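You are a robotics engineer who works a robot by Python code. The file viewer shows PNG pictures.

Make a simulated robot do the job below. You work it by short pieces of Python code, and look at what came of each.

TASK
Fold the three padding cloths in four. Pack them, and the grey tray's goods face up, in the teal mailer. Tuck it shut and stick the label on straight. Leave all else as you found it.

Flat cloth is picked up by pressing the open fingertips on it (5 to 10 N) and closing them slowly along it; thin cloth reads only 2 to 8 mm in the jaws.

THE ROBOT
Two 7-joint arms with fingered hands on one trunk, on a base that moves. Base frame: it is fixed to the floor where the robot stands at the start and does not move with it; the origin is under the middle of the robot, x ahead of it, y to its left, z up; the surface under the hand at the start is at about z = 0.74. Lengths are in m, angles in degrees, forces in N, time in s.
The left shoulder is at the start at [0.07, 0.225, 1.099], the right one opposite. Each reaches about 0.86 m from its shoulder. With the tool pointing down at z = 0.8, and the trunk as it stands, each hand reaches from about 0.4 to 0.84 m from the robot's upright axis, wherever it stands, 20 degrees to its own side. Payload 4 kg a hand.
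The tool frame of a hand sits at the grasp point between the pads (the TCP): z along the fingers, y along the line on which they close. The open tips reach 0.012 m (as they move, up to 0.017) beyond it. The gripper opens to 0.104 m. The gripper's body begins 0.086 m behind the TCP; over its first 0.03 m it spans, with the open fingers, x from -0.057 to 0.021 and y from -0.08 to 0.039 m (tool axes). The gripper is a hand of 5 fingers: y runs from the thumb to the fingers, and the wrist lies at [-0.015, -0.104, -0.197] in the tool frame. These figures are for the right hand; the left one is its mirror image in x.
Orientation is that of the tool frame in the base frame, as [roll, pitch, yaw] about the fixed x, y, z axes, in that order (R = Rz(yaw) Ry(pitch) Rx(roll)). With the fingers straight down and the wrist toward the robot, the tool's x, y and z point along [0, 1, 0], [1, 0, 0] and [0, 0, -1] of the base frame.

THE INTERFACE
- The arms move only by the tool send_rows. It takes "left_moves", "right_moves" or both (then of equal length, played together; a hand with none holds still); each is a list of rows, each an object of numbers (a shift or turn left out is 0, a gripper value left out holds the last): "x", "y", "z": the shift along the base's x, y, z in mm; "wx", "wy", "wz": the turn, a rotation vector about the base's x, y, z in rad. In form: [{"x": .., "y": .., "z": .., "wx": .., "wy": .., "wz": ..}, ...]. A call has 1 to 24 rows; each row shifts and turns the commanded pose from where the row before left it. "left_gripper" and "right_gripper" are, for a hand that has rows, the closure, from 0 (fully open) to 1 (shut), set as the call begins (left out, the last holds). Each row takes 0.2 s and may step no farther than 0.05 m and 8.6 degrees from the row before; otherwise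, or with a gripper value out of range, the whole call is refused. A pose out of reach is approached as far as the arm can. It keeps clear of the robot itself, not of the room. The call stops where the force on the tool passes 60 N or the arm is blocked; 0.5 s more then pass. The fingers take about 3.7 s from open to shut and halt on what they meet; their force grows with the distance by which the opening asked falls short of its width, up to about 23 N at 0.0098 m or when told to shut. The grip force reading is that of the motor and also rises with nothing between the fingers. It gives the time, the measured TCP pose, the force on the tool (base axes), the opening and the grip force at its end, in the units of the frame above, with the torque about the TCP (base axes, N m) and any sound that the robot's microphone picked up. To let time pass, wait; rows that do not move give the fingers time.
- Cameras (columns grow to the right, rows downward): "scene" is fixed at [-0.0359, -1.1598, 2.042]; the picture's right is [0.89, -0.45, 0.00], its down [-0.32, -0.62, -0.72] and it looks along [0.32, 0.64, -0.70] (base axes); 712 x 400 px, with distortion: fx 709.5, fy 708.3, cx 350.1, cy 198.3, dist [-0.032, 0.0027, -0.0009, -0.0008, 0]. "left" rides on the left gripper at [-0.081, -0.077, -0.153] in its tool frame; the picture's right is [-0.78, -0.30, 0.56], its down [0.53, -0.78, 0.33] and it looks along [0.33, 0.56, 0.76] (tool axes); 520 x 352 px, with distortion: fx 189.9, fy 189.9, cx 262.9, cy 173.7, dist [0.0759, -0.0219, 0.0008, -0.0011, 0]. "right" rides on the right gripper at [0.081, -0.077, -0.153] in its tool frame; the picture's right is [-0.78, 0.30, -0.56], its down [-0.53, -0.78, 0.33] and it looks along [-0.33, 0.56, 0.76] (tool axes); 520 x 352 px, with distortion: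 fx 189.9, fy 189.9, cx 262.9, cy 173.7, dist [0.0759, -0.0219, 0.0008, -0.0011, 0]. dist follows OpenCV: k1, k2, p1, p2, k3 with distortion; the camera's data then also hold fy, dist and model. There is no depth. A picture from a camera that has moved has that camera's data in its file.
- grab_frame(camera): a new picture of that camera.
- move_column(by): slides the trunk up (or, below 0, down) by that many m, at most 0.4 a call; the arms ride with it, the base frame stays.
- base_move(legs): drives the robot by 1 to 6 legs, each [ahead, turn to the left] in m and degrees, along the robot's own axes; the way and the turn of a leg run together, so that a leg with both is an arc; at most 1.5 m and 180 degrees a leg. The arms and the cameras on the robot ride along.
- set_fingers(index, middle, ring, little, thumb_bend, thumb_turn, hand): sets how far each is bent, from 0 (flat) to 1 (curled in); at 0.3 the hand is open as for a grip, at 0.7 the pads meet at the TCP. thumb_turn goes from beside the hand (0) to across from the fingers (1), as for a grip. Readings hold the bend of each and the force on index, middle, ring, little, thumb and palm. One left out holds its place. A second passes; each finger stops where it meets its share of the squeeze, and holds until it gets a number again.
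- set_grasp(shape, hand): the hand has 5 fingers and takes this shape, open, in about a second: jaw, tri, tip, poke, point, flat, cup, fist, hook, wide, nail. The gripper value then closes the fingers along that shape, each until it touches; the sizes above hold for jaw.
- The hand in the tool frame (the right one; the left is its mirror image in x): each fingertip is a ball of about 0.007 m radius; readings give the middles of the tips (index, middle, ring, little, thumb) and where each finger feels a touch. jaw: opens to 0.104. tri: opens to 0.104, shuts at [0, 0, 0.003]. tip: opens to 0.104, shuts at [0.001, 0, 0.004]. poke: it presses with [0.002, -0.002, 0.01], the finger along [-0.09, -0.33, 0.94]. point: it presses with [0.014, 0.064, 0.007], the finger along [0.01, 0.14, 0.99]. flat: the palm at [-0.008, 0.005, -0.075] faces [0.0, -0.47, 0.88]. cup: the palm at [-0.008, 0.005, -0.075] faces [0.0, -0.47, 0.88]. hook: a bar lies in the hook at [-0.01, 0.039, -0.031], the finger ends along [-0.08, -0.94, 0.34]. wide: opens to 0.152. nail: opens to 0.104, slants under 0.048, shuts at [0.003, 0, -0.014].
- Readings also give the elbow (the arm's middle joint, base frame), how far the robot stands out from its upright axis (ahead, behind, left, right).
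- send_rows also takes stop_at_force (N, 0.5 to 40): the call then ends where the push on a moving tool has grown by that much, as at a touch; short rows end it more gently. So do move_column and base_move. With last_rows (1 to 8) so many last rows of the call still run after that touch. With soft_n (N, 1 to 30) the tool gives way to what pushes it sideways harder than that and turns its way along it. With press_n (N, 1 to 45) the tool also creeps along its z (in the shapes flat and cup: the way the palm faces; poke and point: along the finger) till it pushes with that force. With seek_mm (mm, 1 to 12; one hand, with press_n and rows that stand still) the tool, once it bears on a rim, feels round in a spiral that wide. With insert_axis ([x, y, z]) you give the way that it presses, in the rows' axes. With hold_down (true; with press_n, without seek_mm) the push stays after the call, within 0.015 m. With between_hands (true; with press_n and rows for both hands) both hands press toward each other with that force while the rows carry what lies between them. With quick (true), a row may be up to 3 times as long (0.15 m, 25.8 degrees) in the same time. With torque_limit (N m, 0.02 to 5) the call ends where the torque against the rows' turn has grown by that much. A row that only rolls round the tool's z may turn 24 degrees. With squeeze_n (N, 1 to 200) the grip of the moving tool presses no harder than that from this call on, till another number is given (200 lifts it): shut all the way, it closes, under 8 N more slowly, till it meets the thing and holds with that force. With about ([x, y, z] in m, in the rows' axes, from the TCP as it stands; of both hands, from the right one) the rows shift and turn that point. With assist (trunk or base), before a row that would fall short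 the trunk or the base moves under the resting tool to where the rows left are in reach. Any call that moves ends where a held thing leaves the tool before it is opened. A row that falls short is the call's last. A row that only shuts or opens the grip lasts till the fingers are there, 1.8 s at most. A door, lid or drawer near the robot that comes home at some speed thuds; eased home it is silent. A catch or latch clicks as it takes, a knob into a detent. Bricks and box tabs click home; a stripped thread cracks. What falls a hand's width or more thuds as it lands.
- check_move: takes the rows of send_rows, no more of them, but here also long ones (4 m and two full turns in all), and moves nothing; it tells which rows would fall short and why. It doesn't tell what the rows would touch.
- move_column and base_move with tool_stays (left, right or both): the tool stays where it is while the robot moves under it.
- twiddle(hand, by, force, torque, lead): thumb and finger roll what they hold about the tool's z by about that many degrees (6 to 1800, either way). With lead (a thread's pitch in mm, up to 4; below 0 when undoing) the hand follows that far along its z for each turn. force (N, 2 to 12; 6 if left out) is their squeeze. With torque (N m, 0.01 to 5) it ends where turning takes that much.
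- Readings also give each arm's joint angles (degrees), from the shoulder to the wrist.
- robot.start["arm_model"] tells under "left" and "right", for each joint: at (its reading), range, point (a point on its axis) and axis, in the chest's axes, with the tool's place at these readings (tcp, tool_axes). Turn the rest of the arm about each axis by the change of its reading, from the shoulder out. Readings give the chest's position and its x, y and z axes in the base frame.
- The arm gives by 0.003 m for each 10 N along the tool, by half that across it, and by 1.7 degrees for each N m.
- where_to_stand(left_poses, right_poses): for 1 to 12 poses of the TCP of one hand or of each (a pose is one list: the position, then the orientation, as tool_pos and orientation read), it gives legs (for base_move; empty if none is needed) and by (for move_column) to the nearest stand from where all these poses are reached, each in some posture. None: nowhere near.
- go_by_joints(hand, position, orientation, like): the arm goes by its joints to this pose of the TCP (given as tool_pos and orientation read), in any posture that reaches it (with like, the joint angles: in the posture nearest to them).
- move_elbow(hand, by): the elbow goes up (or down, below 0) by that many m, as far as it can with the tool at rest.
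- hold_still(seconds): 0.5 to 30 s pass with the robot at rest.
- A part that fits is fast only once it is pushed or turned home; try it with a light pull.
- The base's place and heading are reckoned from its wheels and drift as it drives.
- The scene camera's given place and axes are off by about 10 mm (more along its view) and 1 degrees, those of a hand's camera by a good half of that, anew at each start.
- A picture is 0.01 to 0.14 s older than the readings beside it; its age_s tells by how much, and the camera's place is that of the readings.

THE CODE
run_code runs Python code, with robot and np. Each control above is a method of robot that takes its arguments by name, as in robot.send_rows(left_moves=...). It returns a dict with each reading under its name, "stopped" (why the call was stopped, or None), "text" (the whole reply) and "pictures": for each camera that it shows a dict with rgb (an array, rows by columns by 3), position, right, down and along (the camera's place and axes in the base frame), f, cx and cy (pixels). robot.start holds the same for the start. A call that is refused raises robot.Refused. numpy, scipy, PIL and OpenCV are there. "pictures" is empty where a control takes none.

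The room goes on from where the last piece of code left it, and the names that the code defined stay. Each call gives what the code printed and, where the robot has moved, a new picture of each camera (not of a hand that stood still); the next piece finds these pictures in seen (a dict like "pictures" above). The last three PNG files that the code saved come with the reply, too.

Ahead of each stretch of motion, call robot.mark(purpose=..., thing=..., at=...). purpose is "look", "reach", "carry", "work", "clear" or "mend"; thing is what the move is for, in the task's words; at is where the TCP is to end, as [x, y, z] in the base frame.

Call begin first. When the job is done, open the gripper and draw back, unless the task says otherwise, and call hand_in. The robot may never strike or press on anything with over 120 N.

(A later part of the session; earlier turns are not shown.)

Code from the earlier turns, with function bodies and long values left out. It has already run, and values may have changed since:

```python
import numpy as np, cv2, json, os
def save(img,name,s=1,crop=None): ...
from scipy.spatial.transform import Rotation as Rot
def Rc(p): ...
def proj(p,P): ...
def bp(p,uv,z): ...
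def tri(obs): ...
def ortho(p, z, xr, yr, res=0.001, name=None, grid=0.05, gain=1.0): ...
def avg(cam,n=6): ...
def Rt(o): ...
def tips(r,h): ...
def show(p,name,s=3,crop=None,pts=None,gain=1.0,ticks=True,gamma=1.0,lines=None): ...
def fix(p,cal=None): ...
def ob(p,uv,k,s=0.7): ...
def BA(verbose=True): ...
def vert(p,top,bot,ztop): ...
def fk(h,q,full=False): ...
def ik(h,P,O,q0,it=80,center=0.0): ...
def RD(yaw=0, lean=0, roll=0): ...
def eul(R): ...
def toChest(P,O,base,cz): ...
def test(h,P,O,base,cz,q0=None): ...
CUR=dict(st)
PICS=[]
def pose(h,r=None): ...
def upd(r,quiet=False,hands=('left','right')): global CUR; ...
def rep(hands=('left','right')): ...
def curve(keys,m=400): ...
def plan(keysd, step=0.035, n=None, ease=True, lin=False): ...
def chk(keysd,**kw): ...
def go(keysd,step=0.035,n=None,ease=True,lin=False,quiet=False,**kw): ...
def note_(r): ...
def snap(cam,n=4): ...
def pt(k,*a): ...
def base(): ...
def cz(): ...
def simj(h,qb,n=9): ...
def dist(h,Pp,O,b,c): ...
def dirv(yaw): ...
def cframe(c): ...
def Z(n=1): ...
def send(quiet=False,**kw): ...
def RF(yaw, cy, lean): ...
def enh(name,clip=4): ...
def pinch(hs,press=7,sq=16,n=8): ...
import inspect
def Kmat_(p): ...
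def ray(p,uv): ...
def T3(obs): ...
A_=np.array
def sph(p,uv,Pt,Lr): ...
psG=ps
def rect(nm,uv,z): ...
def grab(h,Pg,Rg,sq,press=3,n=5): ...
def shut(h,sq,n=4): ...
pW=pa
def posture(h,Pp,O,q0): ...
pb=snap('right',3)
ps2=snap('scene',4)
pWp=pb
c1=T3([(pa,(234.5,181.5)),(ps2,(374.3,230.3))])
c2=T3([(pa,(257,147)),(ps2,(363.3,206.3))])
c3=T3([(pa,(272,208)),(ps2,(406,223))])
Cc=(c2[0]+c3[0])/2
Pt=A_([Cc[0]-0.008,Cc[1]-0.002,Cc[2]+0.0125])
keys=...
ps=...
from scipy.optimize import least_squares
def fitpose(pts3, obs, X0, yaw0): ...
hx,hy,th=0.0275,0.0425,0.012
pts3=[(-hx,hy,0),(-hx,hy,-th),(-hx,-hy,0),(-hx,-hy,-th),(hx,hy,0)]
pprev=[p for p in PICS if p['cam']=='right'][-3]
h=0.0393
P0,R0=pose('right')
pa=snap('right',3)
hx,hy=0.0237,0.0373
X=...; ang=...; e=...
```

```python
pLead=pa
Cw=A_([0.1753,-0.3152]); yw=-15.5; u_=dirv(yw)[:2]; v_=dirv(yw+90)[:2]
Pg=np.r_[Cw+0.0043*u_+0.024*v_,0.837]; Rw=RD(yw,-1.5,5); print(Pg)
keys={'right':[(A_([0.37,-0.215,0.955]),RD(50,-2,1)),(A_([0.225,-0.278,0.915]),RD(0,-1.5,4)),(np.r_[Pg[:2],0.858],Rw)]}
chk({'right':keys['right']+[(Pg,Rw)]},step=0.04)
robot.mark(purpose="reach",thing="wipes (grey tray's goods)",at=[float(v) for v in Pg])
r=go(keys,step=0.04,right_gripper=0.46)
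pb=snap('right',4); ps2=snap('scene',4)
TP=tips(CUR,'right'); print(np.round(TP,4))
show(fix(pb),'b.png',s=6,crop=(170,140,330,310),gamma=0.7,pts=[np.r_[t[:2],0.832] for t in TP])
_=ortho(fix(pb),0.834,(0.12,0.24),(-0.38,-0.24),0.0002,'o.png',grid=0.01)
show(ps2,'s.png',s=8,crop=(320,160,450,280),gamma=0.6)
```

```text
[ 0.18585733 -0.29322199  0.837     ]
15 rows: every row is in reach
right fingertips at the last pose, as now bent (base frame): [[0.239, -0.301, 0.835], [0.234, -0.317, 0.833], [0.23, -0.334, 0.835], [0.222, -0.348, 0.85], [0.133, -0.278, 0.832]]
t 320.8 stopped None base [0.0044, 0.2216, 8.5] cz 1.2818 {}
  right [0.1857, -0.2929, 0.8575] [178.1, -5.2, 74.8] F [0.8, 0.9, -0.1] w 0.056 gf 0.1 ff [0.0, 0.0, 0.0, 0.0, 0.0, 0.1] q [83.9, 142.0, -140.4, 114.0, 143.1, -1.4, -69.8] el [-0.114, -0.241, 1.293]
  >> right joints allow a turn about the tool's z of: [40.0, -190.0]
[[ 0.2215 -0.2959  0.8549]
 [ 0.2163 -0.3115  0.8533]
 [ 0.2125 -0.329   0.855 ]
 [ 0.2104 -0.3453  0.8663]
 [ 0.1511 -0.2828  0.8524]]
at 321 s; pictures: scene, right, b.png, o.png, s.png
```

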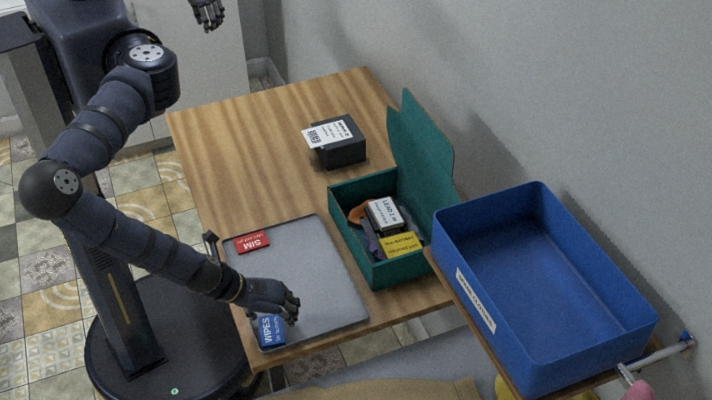

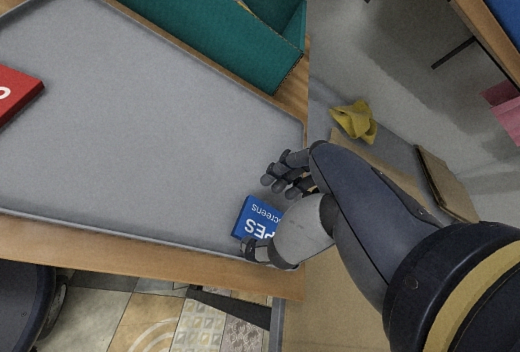

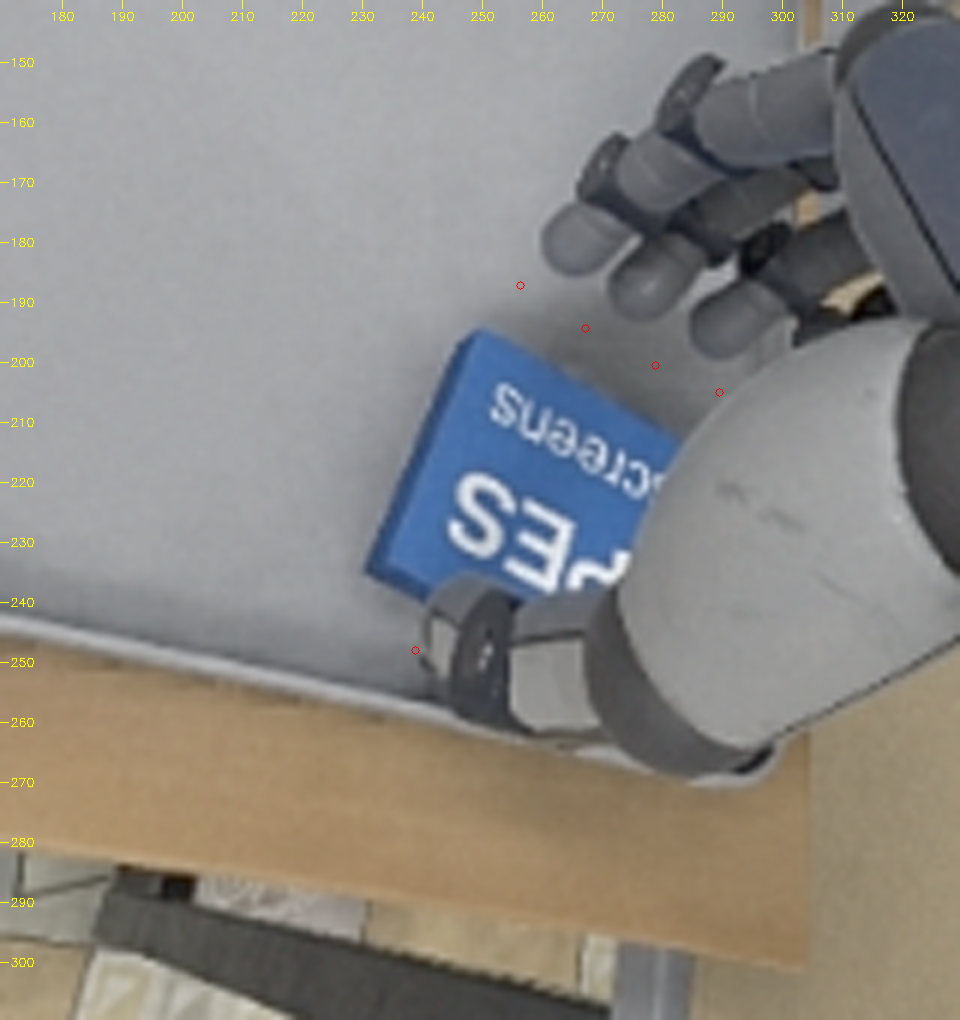

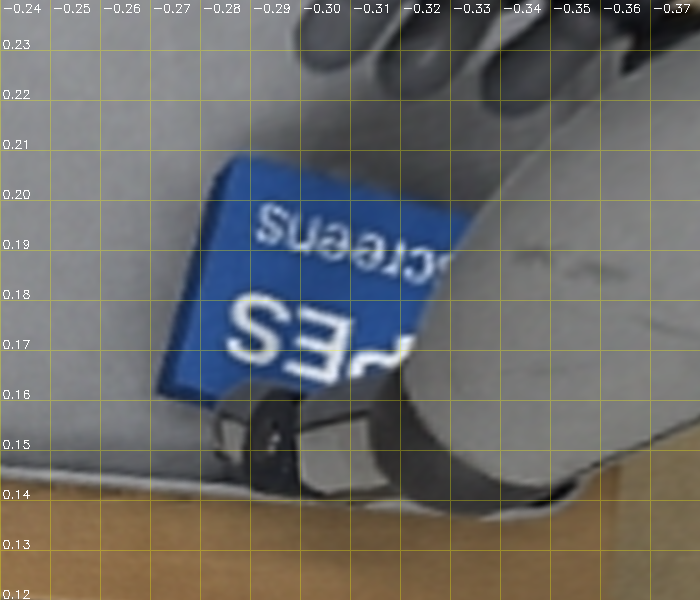

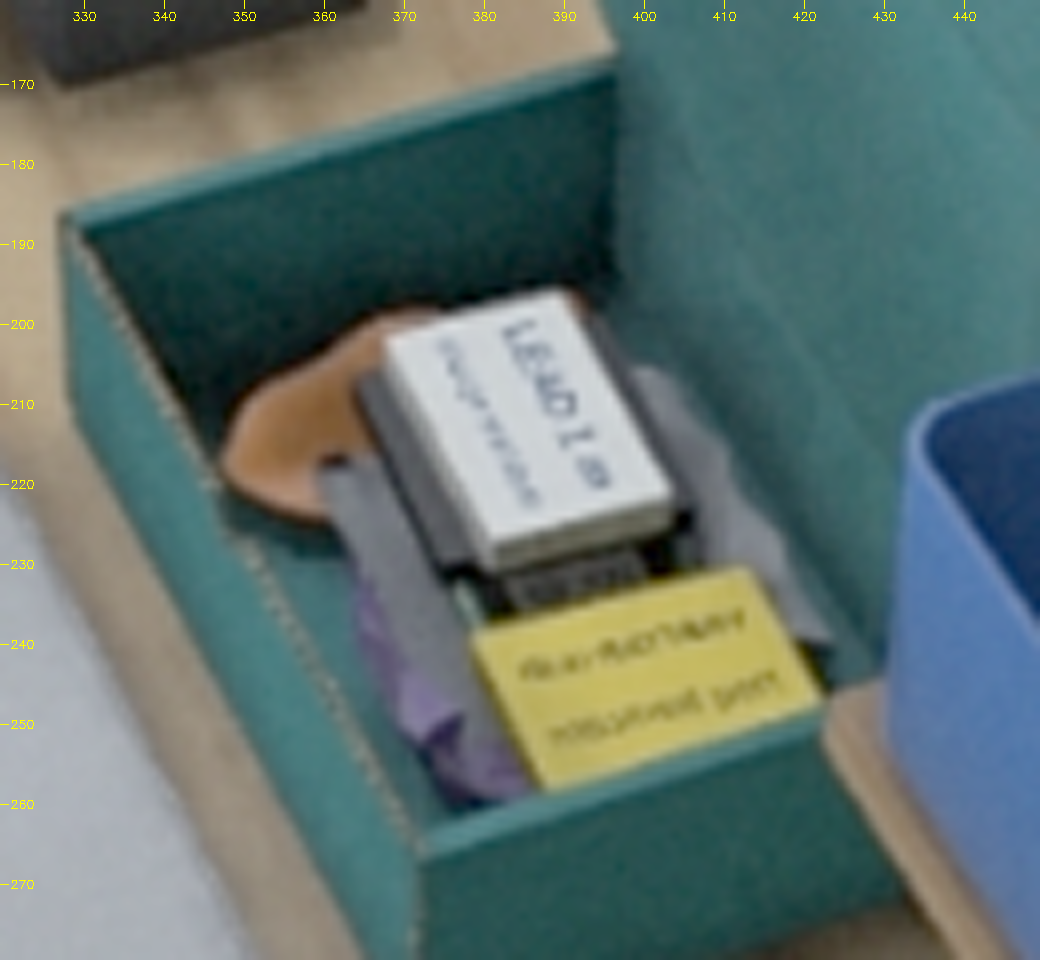

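```python
r=go({'right':[(A_([0.1866,-0.2929,0.8372]),RD(-15.5,-1,5))]},step=0.008,stop_at_force=6)
print(np.round(tips(CUR,'right'),4))
if not r['stopped']:
    r=shut('right',7,n=3)
pb=snap('right',2)
show(fix(pb),'b.png',s=6,crop=(170,140,330,310),gamma=0.7)
```

```text
t 322.1 stopped None base [0.0044, 0.2216, 8.5] cz 1.2818 {}
  right [0.1866, -0.293, 0.8373] [179.3, -4.9, 74.9] F [0.2, 0.2, -1.1] w 0.056 gf 0.1 ff [0.1, 0.0, 0.0, 0.0, 0.1, 0.1] q [86.5, 139.6, -143.7, 111.5, 142.3, 0.0, -69.3] el [-0.104, -0.249, 1.281]
  >> right joints allow a turn about the tool's z of: [20.0, -190.0]
[[ 0.2223 -0.2959  0.834 ]
 [ 0.2172 -0.3115  0.8325]
 [ 0.2135 -0.329   0.8343]
 [ 0.2117 -0.3453  0.8455]
 [ 0.1518 -0.283   0.833 ]]
t 323.8 stopped None base [0.0044, 0.2216, 8.5] cz 1.2818 {}
  right [0.1868, -0.293, 0.8374] [179.3, -4.9, 74.9] F [0.6, 0.1, -0.7] w 0.0419 gf 6.9 ff [3.5, 1.9, 1.5, 0.0, 6.5, 0.1] q [86.5, 139.6, -143.7, 111.5, 142.4, 0.0, -69.3] el [-0.104, -0.25, 1.281]
  >> left_mean force: [2.16, 0.08, -0.81] | right_mean force: [0.38, 0.16, -0.76] | right_touch: [[0.0068, 0.0219, 0.0044], [-0.0103, 0.0204, 0.0034], [-0.0275, 0.0199, 0.0003], -, [0.0005, -0.0249, 0.0034]] | right joints allow a turn about the tool's z of: [20.0, -190.0]
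[[0.0062, 0.0274, 0.0039], [-0.0116, 0.0276, 0.0039], [-0.0277, 0.0257, -0.0003], [-0.0433, 0.0237, -0.0124], [0.0004, -0.0309, 0.0021]]
at 324 s; pictures: scene, right, b.png
```

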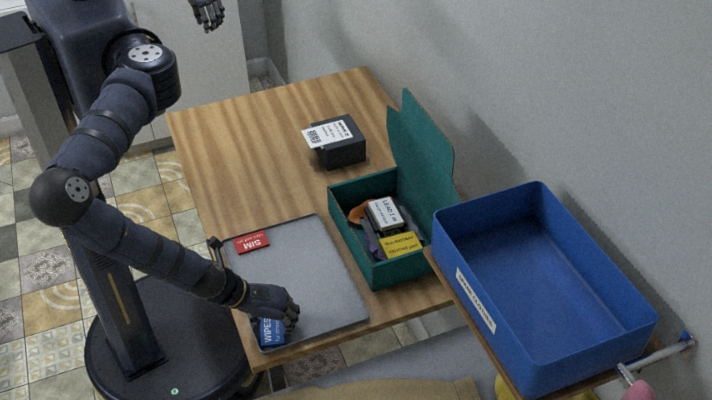

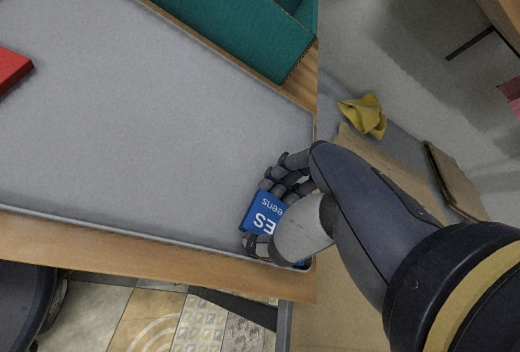

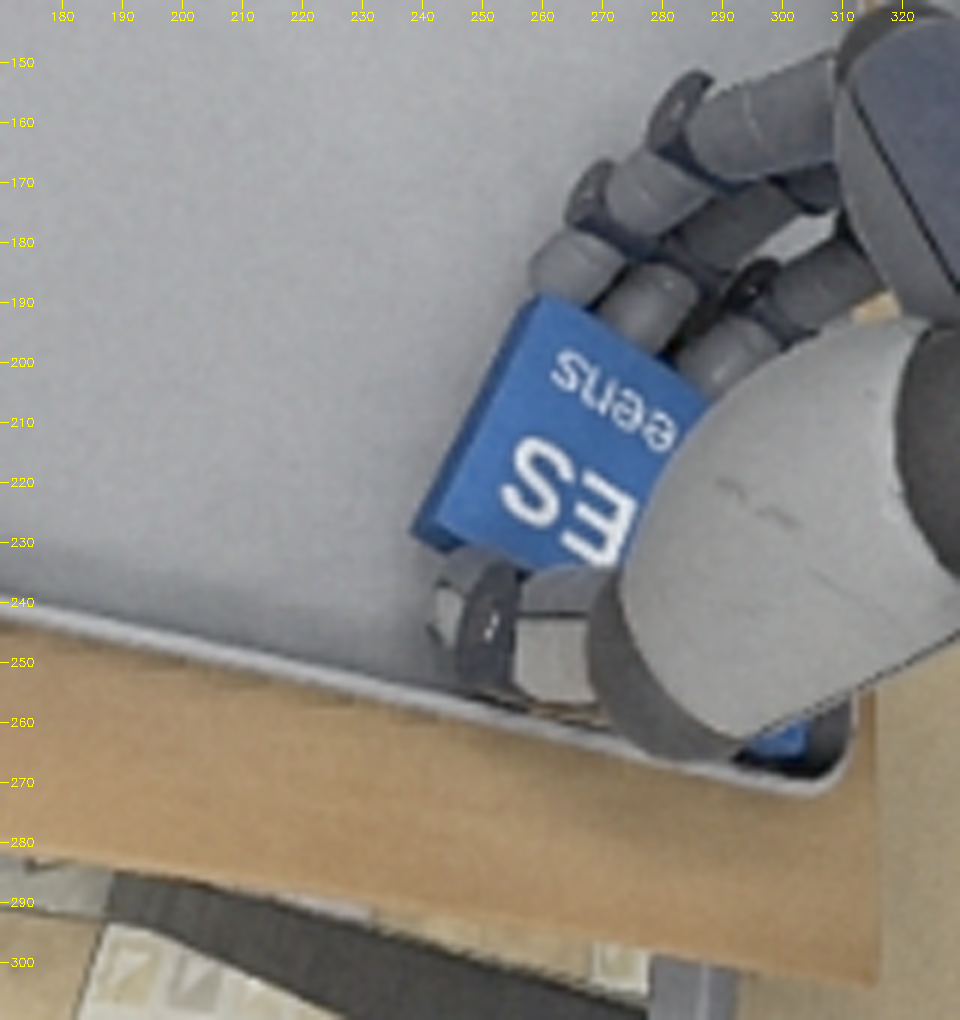

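```python
P0,R0=pose('right')
Pt=A_([0.496,-0.240,0.857]); Rt=RD(85.5,-5,5)
keys={'right':[(P0+[0.002,0.002,0.02],RD(-15.5,-1,5)),(P0+[0.03,0.012,0.07],RD(-5,-1,5)),(A_([0.37,-0.25,0.955]),RD(50,-2,5)),(A_([0.48,-0.24,0.94]),RD(82,-3,5)),(Pt+[0,0,0.035],Rt),(Pt+[0,0,0.008],Rt)]}
chk({'right':keys['right']+[(Pt,Rt)]},step=0.035)
robot.mark(purpose="carry",thing="wipes (grey tray's goods)",at=[float(v) for v in Pt])
r=go(keys,step=0.035)
pa=snap('right',3); ps=snap('scene',3)
show(fix(pa),'a.png',s=5,crop=(170,130,350,310),gamma=0.6)
show(ps,'s.png',s=8,crop=(320,160,450,280),gamma=0.6)
```

```text
Traceback (most recent call last):
  File "code110", line 4, in <module>
    chk({'right':keys['right']+[(Pt,Rt)]},step=0.035)
    ~~~^^^^^^^^^^^^^^^^^^^^^^^^^^^^^^^^^^^^^^^^^^^^^^
  File "code7", line 47, in chk
    m=plan(keysd,**kw); N=len(next(iter(m.values())))
  File "code7", line 24, in plan
    C={h:curve([pose(h)]+list(k)) for h,k in keysd.items()}
                ~~~~^^^
  File "code7", line 6, in pose
    r=r or CUR; return np.array(r[h+'_tool_pos'],float),Rt(r[h+'_orientation'])
                                                        ~~^^^^^^^^^^^^^^^^^^^^^
TypeError: 'numpy.ndarray' object is not callable
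at 324 s; pictures: none, as the robot has not moved
```

```python
def Rt(e): return Rot.from_euler('xyz',e,degrees=True).as_matrix()
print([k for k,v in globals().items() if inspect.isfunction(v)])
P0,R0=pose('right'); print(eul(R0),CUR['right_orientation'])
Pt=A_([0.496,-0.240,0.857]); Rp=RD(85.5,-5,5)
keys={'right':[(P0+[0.002,0.002,0.02],RD(-15.5,-1,5)),(P0+[0.03,0.012,0.07],RD(-5,-1,5)),(A_([0.37,-0.25,0.955]),RD(50,-2,5)),(A_([0.48,-0.24,0.94]),RD(82,-3,5)),(Pt+[0,0,0.035],Rp),(Pt+[0,0,0.008],Rp)]}
def okay(keysd,**kw):
    m=plan(keysd,**kw); N=len(next(iter(m.values())))
    if N>24: m=plan(keysd,n=24,ease=False)
    t=robot.check_move(**m)['text']; good=t.startswith('every row is in reach'); print(N,'rows:',t[:22] if good else t[:700]); return good
if okay({'right':keys['right']+[(Pt,Rp)]},step=0.035):
    robot.mark(purpose="carry",thing="wipes (grey tray's goods)",at=[float(v) for v in Pt])
    r=go(keys,step=0.035)
    pa=snap('right',3); ps=snap('scene',3)
    show(fix(pa),'a.png',s=5,crop=(170,130,350,310),gamma=0.6)
    show(ps,'s.png',s=8,crop=(320,160,450,280),gamma=0.6)
```

```text
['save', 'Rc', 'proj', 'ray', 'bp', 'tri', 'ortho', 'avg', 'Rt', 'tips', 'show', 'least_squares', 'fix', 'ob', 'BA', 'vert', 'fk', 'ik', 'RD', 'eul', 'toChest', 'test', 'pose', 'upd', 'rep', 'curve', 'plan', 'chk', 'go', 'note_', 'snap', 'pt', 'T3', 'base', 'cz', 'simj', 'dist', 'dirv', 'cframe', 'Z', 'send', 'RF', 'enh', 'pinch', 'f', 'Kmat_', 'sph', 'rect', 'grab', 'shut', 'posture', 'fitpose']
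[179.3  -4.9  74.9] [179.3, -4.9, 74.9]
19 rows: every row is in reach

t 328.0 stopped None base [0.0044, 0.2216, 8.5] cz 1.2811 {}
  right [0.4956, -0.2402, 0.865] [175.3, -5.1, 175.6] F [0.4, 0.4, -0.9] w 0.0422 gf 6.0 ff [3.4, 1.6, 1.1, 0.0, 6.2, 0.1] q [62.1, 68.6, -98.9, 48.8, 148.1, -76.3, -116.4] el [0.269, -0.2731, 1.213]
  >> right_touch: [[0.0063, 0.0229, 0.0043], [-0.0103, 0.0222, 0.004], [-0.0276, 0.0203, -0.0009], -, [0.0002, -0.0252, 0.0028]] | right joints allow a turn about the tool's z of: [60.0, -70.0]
at 328 s; pictures: scene, right, a.png, s.png
```

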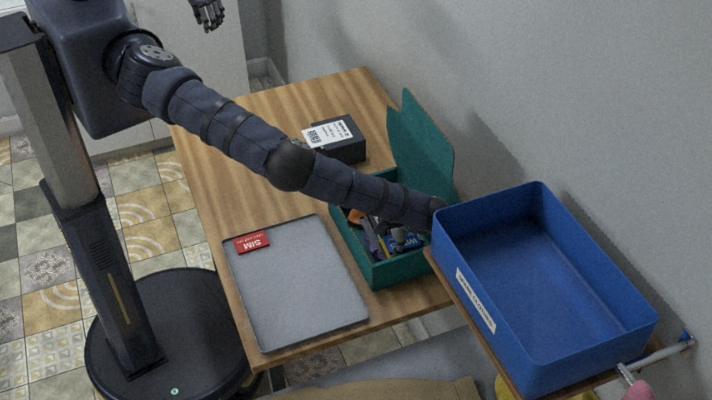

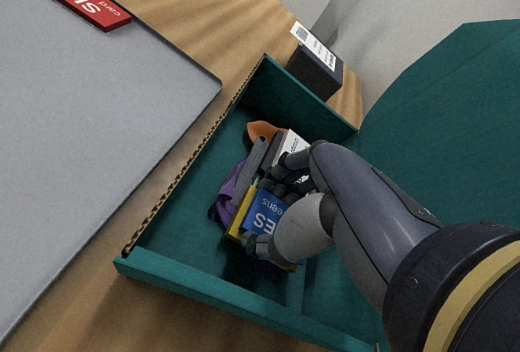

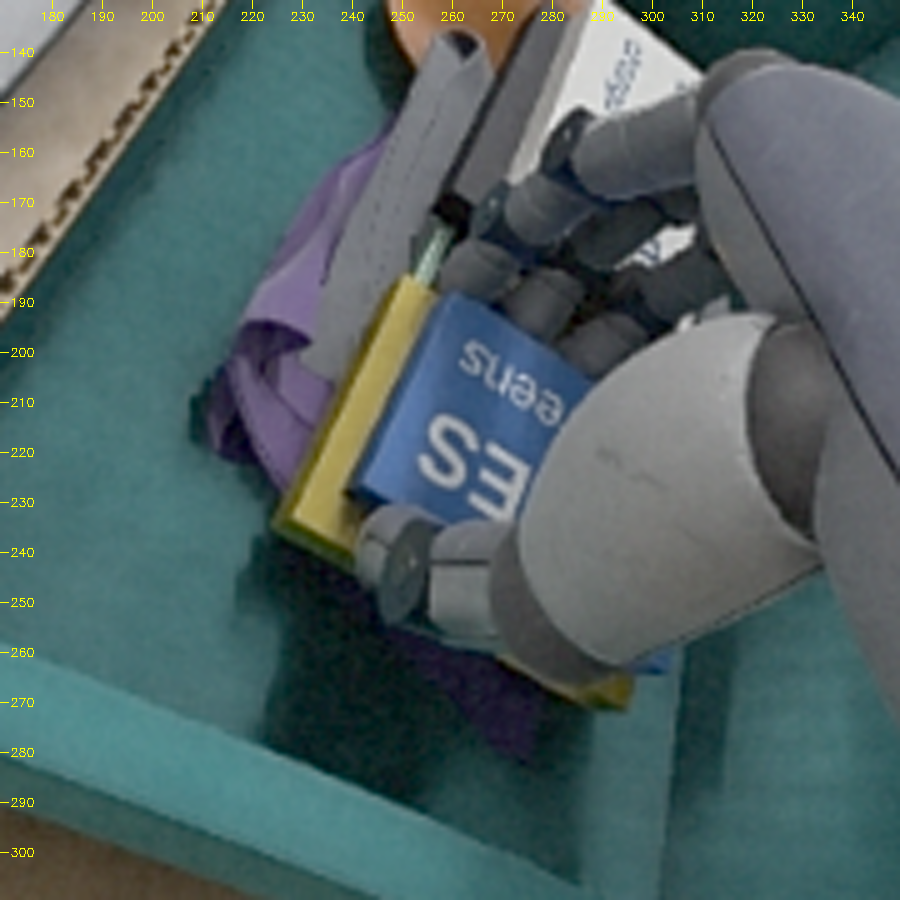

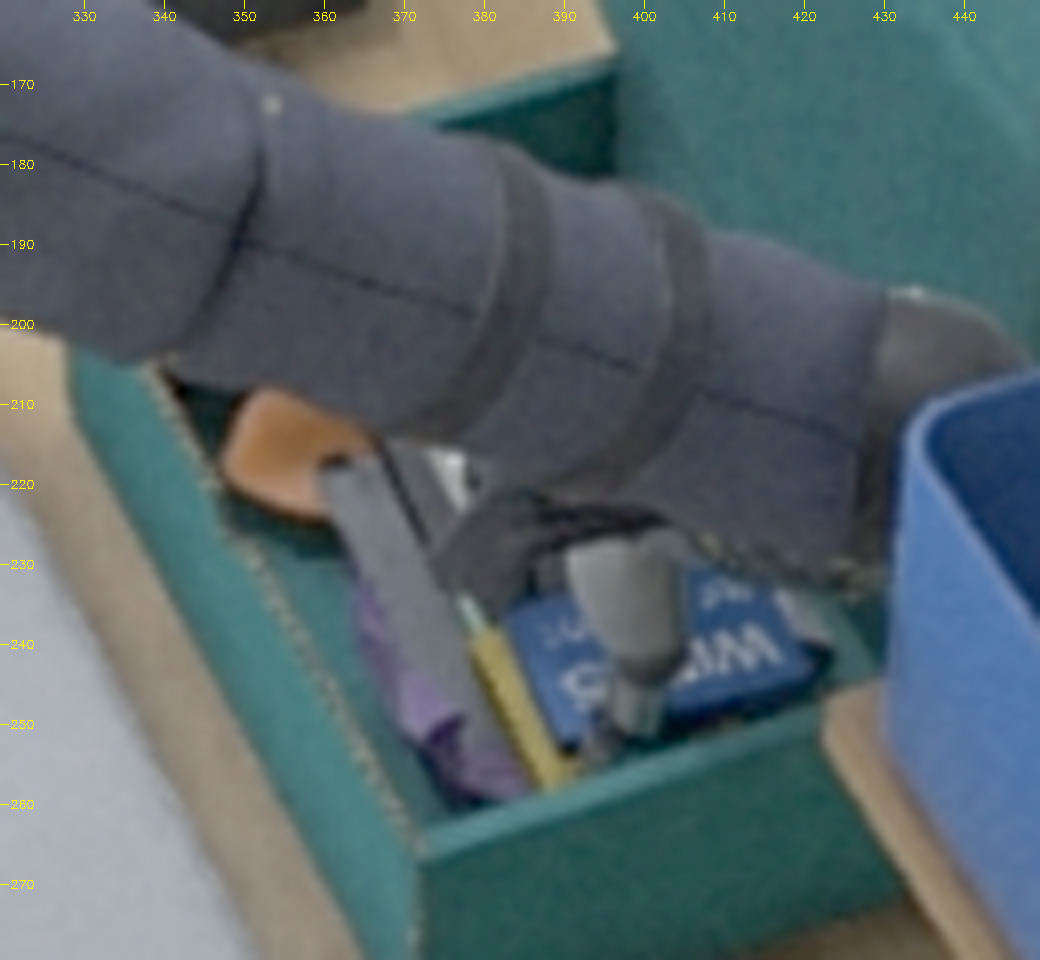

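```python
r=send(right_moves=[dict(z=-4),dict(z=-3),dict(z=-1)])
P0,R0=pose('right')
robot.mark(purpose="clear",thing="wipes (grey tray's goods)",at=[0.48,-0.23,0.955])
send(True,right_moves=Z(3),right_gripper=0.49)
r=upd(robot.move_column(by=0.05),True); rep(('right',))
Cs=A_([0.2254,-0.0632]); yw=-3.5
Pg=np.r_[Cs-0.002*dirv(yw+90)[:2],0.8365]; Rs=RD(yw,-1)
keys={'right':[(A_([0.485,-0.228,0.945]),RD(80,-3,4)),(A_([0.39,-0.165,0.955]),RD(50,-2,2)),(A_([0.255,-0.08,0.91]),RD(6,-1)),(np.r_[Pg[:2],0.856],Rs)]}
okay({'right':keys['right']+[(Pg,Rs)]},step=0.04)
pa=snap('right',3)
show(fix(pa),'a.png',s=5,crop=(170,130,350,310),gamma=0.6)
```

```text
t 328.9 stopped None base [0.0044, 0.2216, 8.5] cz 1.2809 {}
  right [0.4962, -0.2401, 0.8604] [174.8, -4.7, 175.5] F [1.1, -0.7, 7.4] w 0.0426 gf 7.0 ff [3.6, 3.4, 1.1, 0.0, 7.9, 0.0] q [59.0, 67.8, -94.9, 47.2, 147.2, -76.9, -117.0] el [0.269, -0.271, 1.206]
  >> right_touch: [[0.0072, 0.0228, 0.0042], [-0.0131, 0.0234, 0.0064], [-0.0271, 0.0191, -0.0003], -, [0.0, -0.027, 0.0045]] | right joints allow a turn about the tool's z of: [60.0, -60.0]
t 333.1 stopped None base [0.0044, 0.2216, 8.5] cz 1.3298 {}
  right [0.4985, -0.2394, 0.9102] [174.8, -4.7, 175.5] F [0.0, 0.1, -1.6] w 0.0531 gf 0.0 ff [0.0, 0.0, 0.1, 0.1, 0.0, 0.1] q [59.7, 67.9, -95.5, 47.6, 147.4, -76.7, -116.8] el [0.269, -0.271, 1.256]
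14 rows: every row is in reach
at 333 s; pictures: scene, right, left, a.png
```

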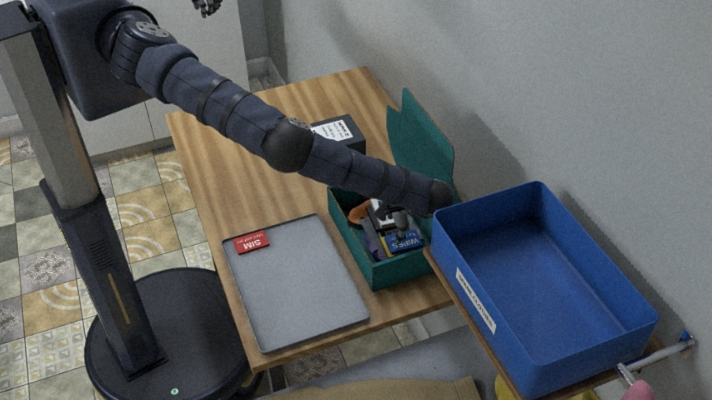

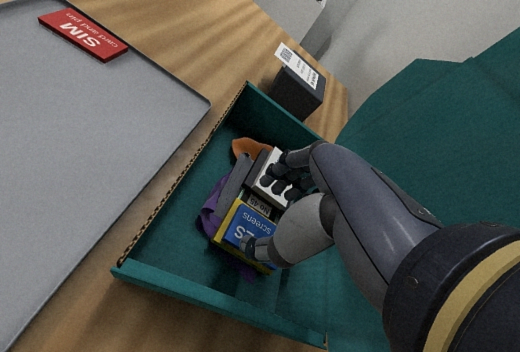

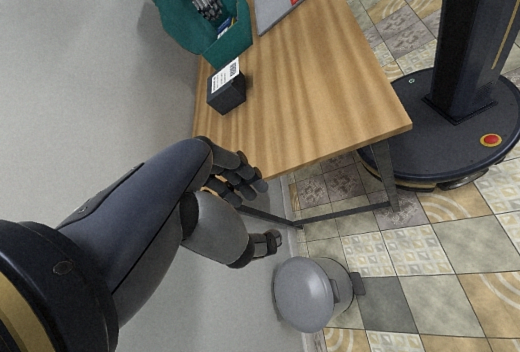

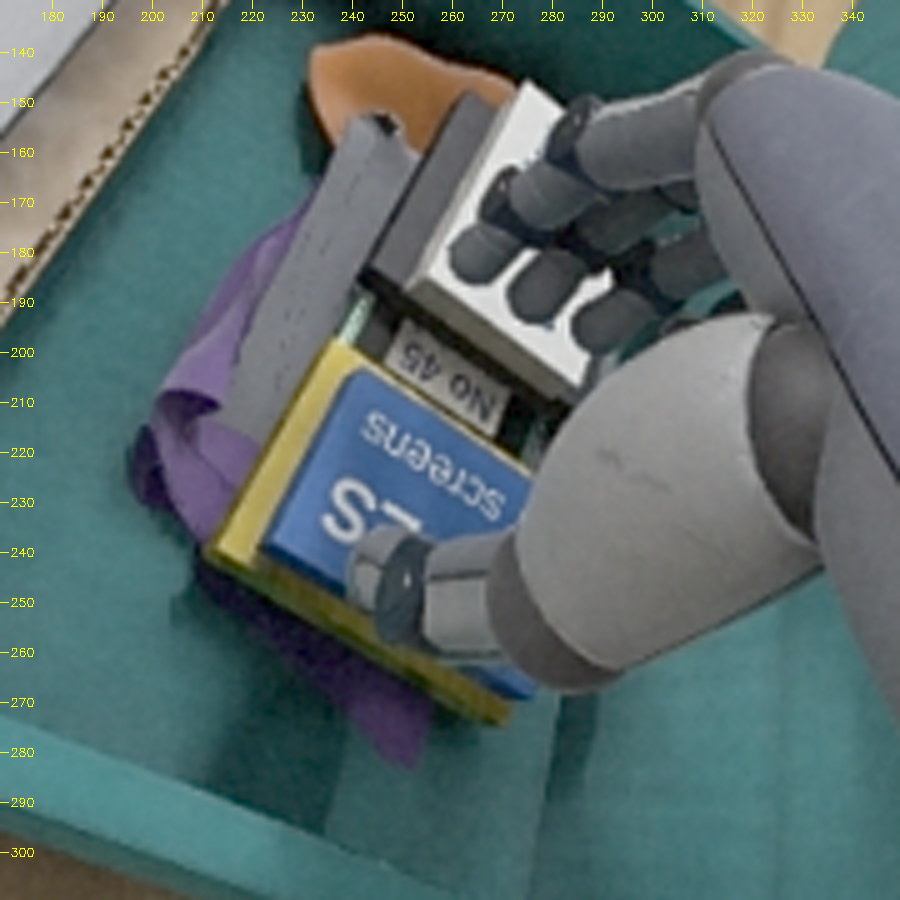

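```python
robot.mark(purpose="reach",thing="SIM pack (grey tray's goods)",at=[float(v) for v in Pg])
keys['right'].append((Pg+[0,0,0.0015],Rs))
r=go(keys,step=0.04,right_gripper=0.18)
pb=snap('right',4); ps2=snap('scene',4)
TP=tips(CUR,'right'); print(np.round(TP,4))
show(fix(pb),'b.png',s=6,crop=(170,140,330,310),gamma=0.7,pts=[np.r_[t[:2],0.832] for t in TP])
show(ps2,'s.png',s=8,crop=(320,160,450,280),gamma=0.6)
```

```text
t 336.5 stopped None base [0.0044, 0.2216, 8.5] cz 1.3298 {}
  right [0.224, -0.0647, 0.8389] [179.0, -0.1, 86.5] F [1.0, 0.3, -0.8] w 0.0861 gf 0.0 ff [0.0, 0.0, 0.1, 0.0, 0.0, 0.1] q [-0.5, 76.9, -89.7, 130.2, 139.2, 68.3, -57.5] el [0.15, -0.307, 1.236]
  >> right joints allow a turn about the tool's z of: [120.0, -70.0]
[[ 0.2733 -0.0613  0.8358]
 [ 0.2724 -0.0797  0.8354]
 [ 0.272  -0.0945  0.8394]
 [ 0.2723 -0.1106  0.8557]
 [ 0.1726 -0.0614  0.8344]]
at 336 s; pictures: scene, right, b.png, s.png
```

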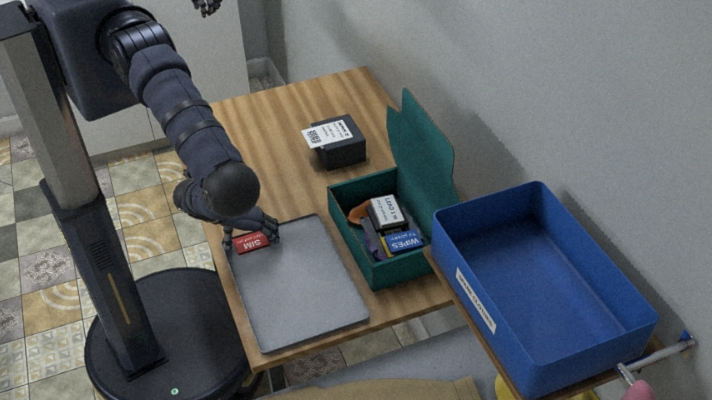

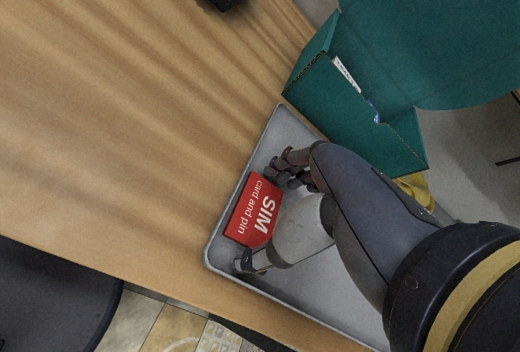

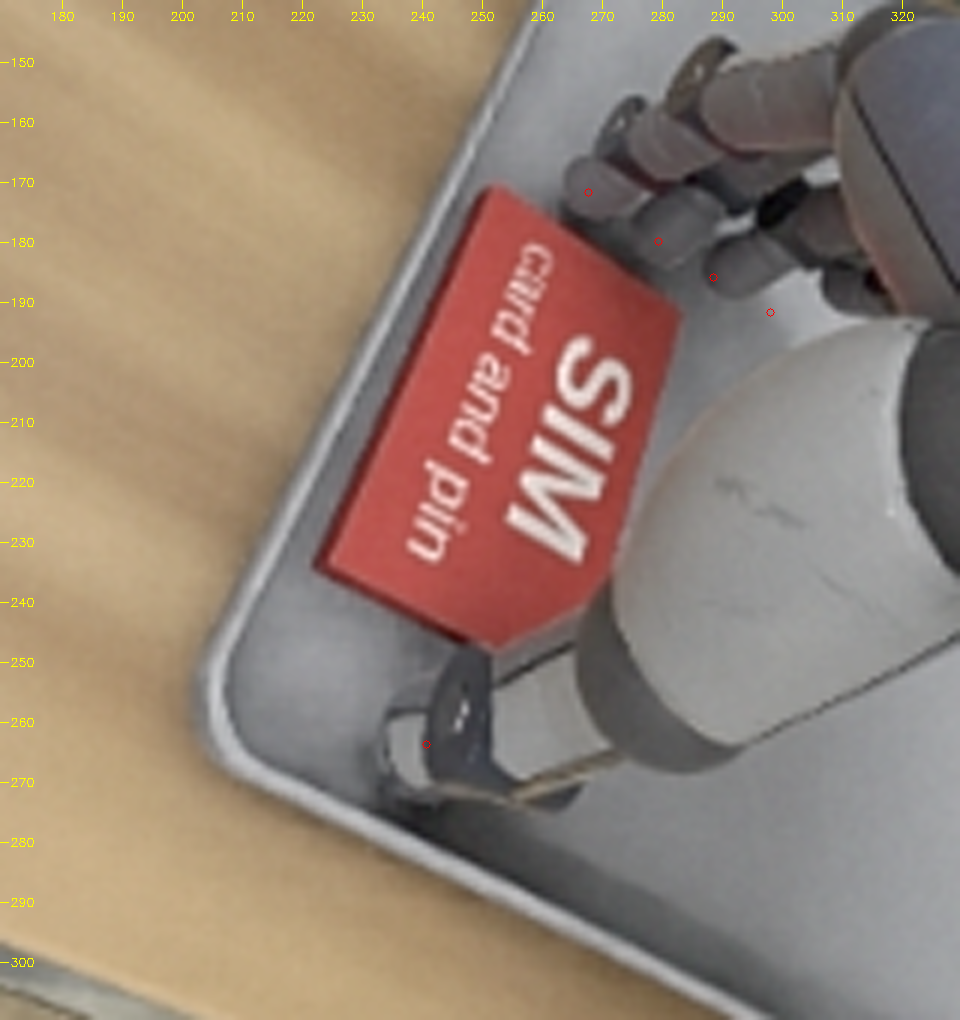

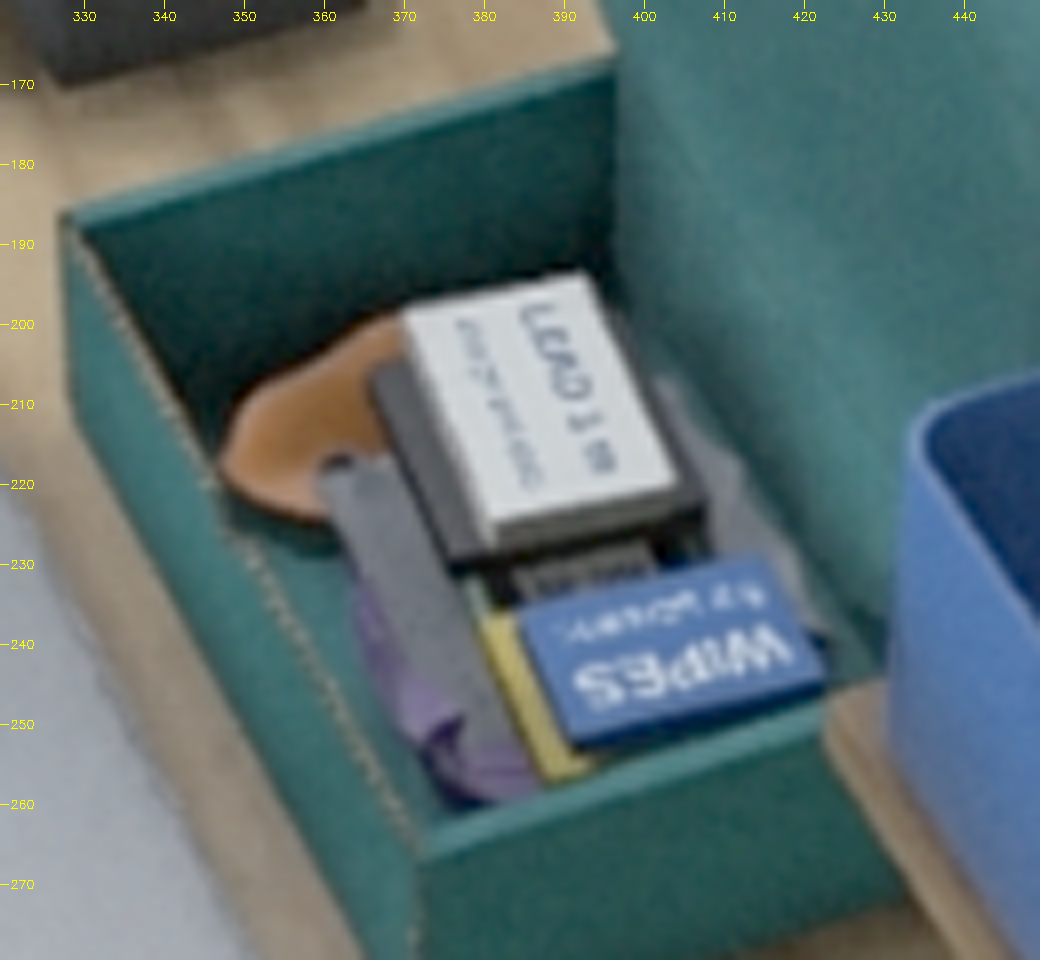

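```python
hx,hy=0.0275,0.0425
XL,aL,e=fitpose([(-hx,hy,0),(hx,hy,0),(hx,-hy,0),(-hx,-hy,0)],[(ps2,0,(369.8,198)),(ps2,1,(392.3,193)),(ps2,2,(404,219.3)),(ps2,3,(381,224.7)),(pa,0,(275,146)),(pa,3,(253.5,185)),(pa,2,(288,207))],A_([0.53,-0.148,0.865]),-8); print(XL,aL,e)
r=go({'right':[(A_([0.2258,-0.0652,0.8362]),RD(-3.5,-0.6))]},quiet=True)
r=send(True,right_moves=Z(3),press_n=2.5); print(CUR['right_tool_pos'],CUR['right_ft_force'],np.round(tips(CUR,'right')[:,2],4))
r=shut('right',7,n=3)
robot.mark(purpose="carry",thing="SIM pack (grey tray's goods)",at=[float(XL[0]),float(XL[1]),float(XL[2]+0.012)])
r=send(right_moves=[dict(z=4),dict(z=8),dict(z=12),dict(z=14,x=3)])
pb=snap('right',3)
show(fix(pb),'b.png',s=6,crop=(170,140,330,310),gamma=0.7)
```

```text
[ 0.5323 -0.1532  0.8751] [  3.   -5.1 -11.1] 0.42
[0.2268, -0.0657, 0.8352] [0.0, 0.2, 3.1] [0.8318 0.8317 0.8358 0.8522 0.8309]
t 340.0 stopped None base [0.0044, 0.2216, 8.5] cz 1.3298 {}
  right [0.2262, -0.0652, 0.8356] [179.4, 0.3, 86.5] F [0.2, 0.7, 4.8] w 0.0698 gf 7.2 ff [4.0, 3.2, 0.7, 0.0, 9.2, 0.0] q [-0.1, 76.6, -89.4, 129.7, 140.4, 67.8, -58.2] el [0.151, -0.307, 1.234]
  >> left_mean force: [0.31, -0.25, -1.39] | right_mean force: [-0.27, 0.29, 3.7] | right_touch: [[0.0064, 0.0346, 0.0038], [-0.0086, 0.0389, 0.0076], [-0.0224, 0.0347, 0.0046], -, [0.0008, -0.0444, 0.0059]] | right joints allow a turn about the tool's z of: [120.0, -70.0]
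[[0.0051, 0.0404, 0.0042], [-0.011, 0.0412, 0.0045], [-0.0282, 0.036, 0.0003], [-0.042, 0.0374, -0.0114], [-0.0004, -0.0443, 0.0037]]
t 341.1 stopped None base [0.0044, 0.2216, 8.5] cz 1.3298 {}
  right [0.2302, -0.0656, 0.8719] [179.3, 0.4, 86.6] F [1.2, 1.9, -1.9] w 0.0701 gf 7.3 ff [4.8, 2.0, 0.3, 0.1, 7.0, 0.0] q [0.1, 81.6, -88.8, 136.7, 141.7, 69.1, -60.0] el [0.153, -0.314, 1.262]
  >> right_touch: [[0.0058, 0.0363, 0.0035], [-0.0113, 0.0364, 0.0041], [-0.0232, 0.0348, 0.005], -, [0.0002, -0.0387, 0.0023]] | right joints allow a turn about the tool's z of: [40.0, -70.0]
at 341 s; pictures: scene, right, b.png
```

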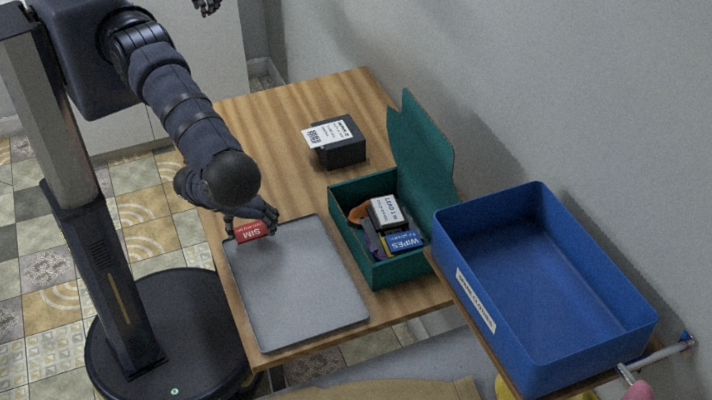

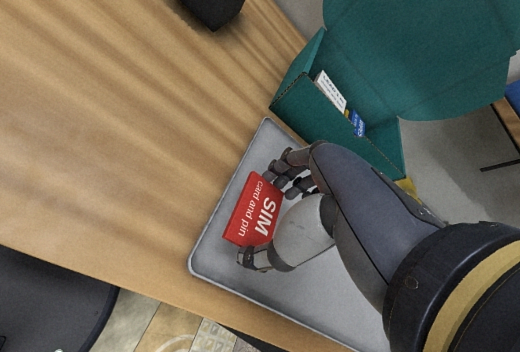

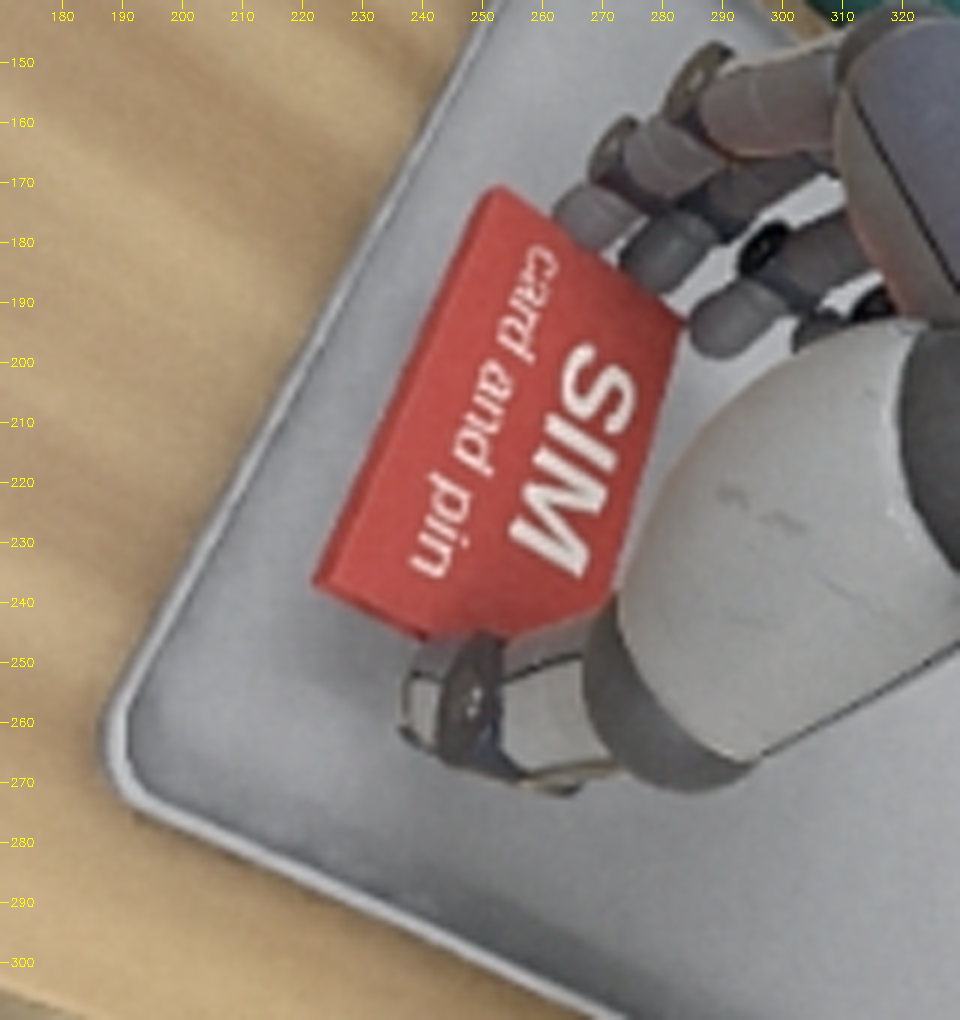

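```python
show(fix(pb),'b.png',s=12,crop=(300,60,380,145),gamma=0.7)
```

```text
at 341 s; pictures: b.png
```

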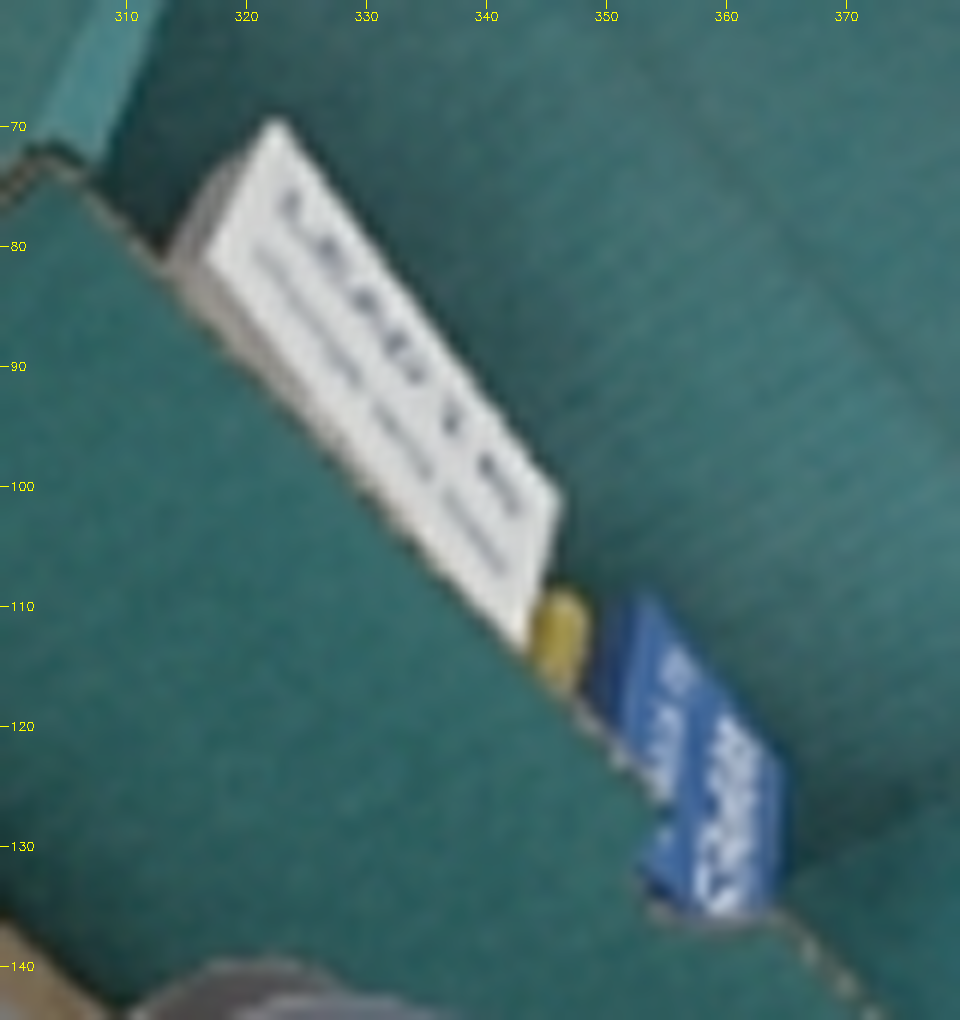

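```python
XL,aL,e=fitpose([(-hx,hy,0),(hx,hy,0),(hx,-hy,0),(-hx,-hy,0)],[(ps2,0,(369.8,198)),(ps2,1,(392.3,193)),(ps2,2,(404,219.3)),(ps2,3,(381,224.7)),(pa,0,(275,146)),(pa,3,(253.5,185)),(pa,2,(288,207)),(pb,1,(322.5,68.5)),(pb,0,(316.3,81)),(pb,2,(346.5,101.3))],A_([0.53,-0.148,0.865]),-8); print(XL,aL,e)
P0,R0=pose('right')
Rp=RD(90+aL[2],-0.6-aL[0])
Pt=A_([XL[0]+0.001,XL[1],XL[2]+0.0112])
keys={'right':[(P0+[0.03,-0.008,0.045],RD(6,-1)),(A_([0.385,-0.12,0.958]),RD(48,-2)),(A_([0.505,-0.143,0.945]),RD(77,-4)),(Pt+[0,0,0.03],Rp),(Pt+[0,0,0.005],Rp)]}
if okay({'right':keys['right']+[(Pt,Rp)]},step=0.033):
    r=go(keys,step=0.033)
    pa=snap('right',3); ps=snap('scene',3)
    show(fix(pa),'a.png',s=5,crop=(170,130,350,310),gamma=0.6)
    show(ps,'s.png',s=8,crop=(320,160,450,280),gamma=0.6)
```

```text
[ 0.535  -0.1485  0.8688] [  3.3  -2.5 -10.1] 0.56
17 rows: every row is in reach

t 345.0 stopped None base [0.0044, 0.2216, 8.5] cz 1.3298 {}
  right [0.5351, -0.1489, 0.8841] [176.4, 0.0, 169.9] F [1.6, 1.4, 0.2] w 0.0685 gf 6.5 ff [4.7, 2.1, 0.2, 0.0, 6.8, 0.0] q [34.1, 63.5, -53.6, 63.5, 121.4, -63.7, -96.2] el [0.246, -0.264, 1.203]
  >> right_touch: [[0.0063, 0.0358, 0.0038], [-0.0112, 0.0356, 0.0044], -, -, [0.0001, -0.0392, 0.0029]] | right joints allow a turn about the tool's z of: [40.0, -100.0]
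at 345 s; pictures: scene, right, a.png, s.png
```

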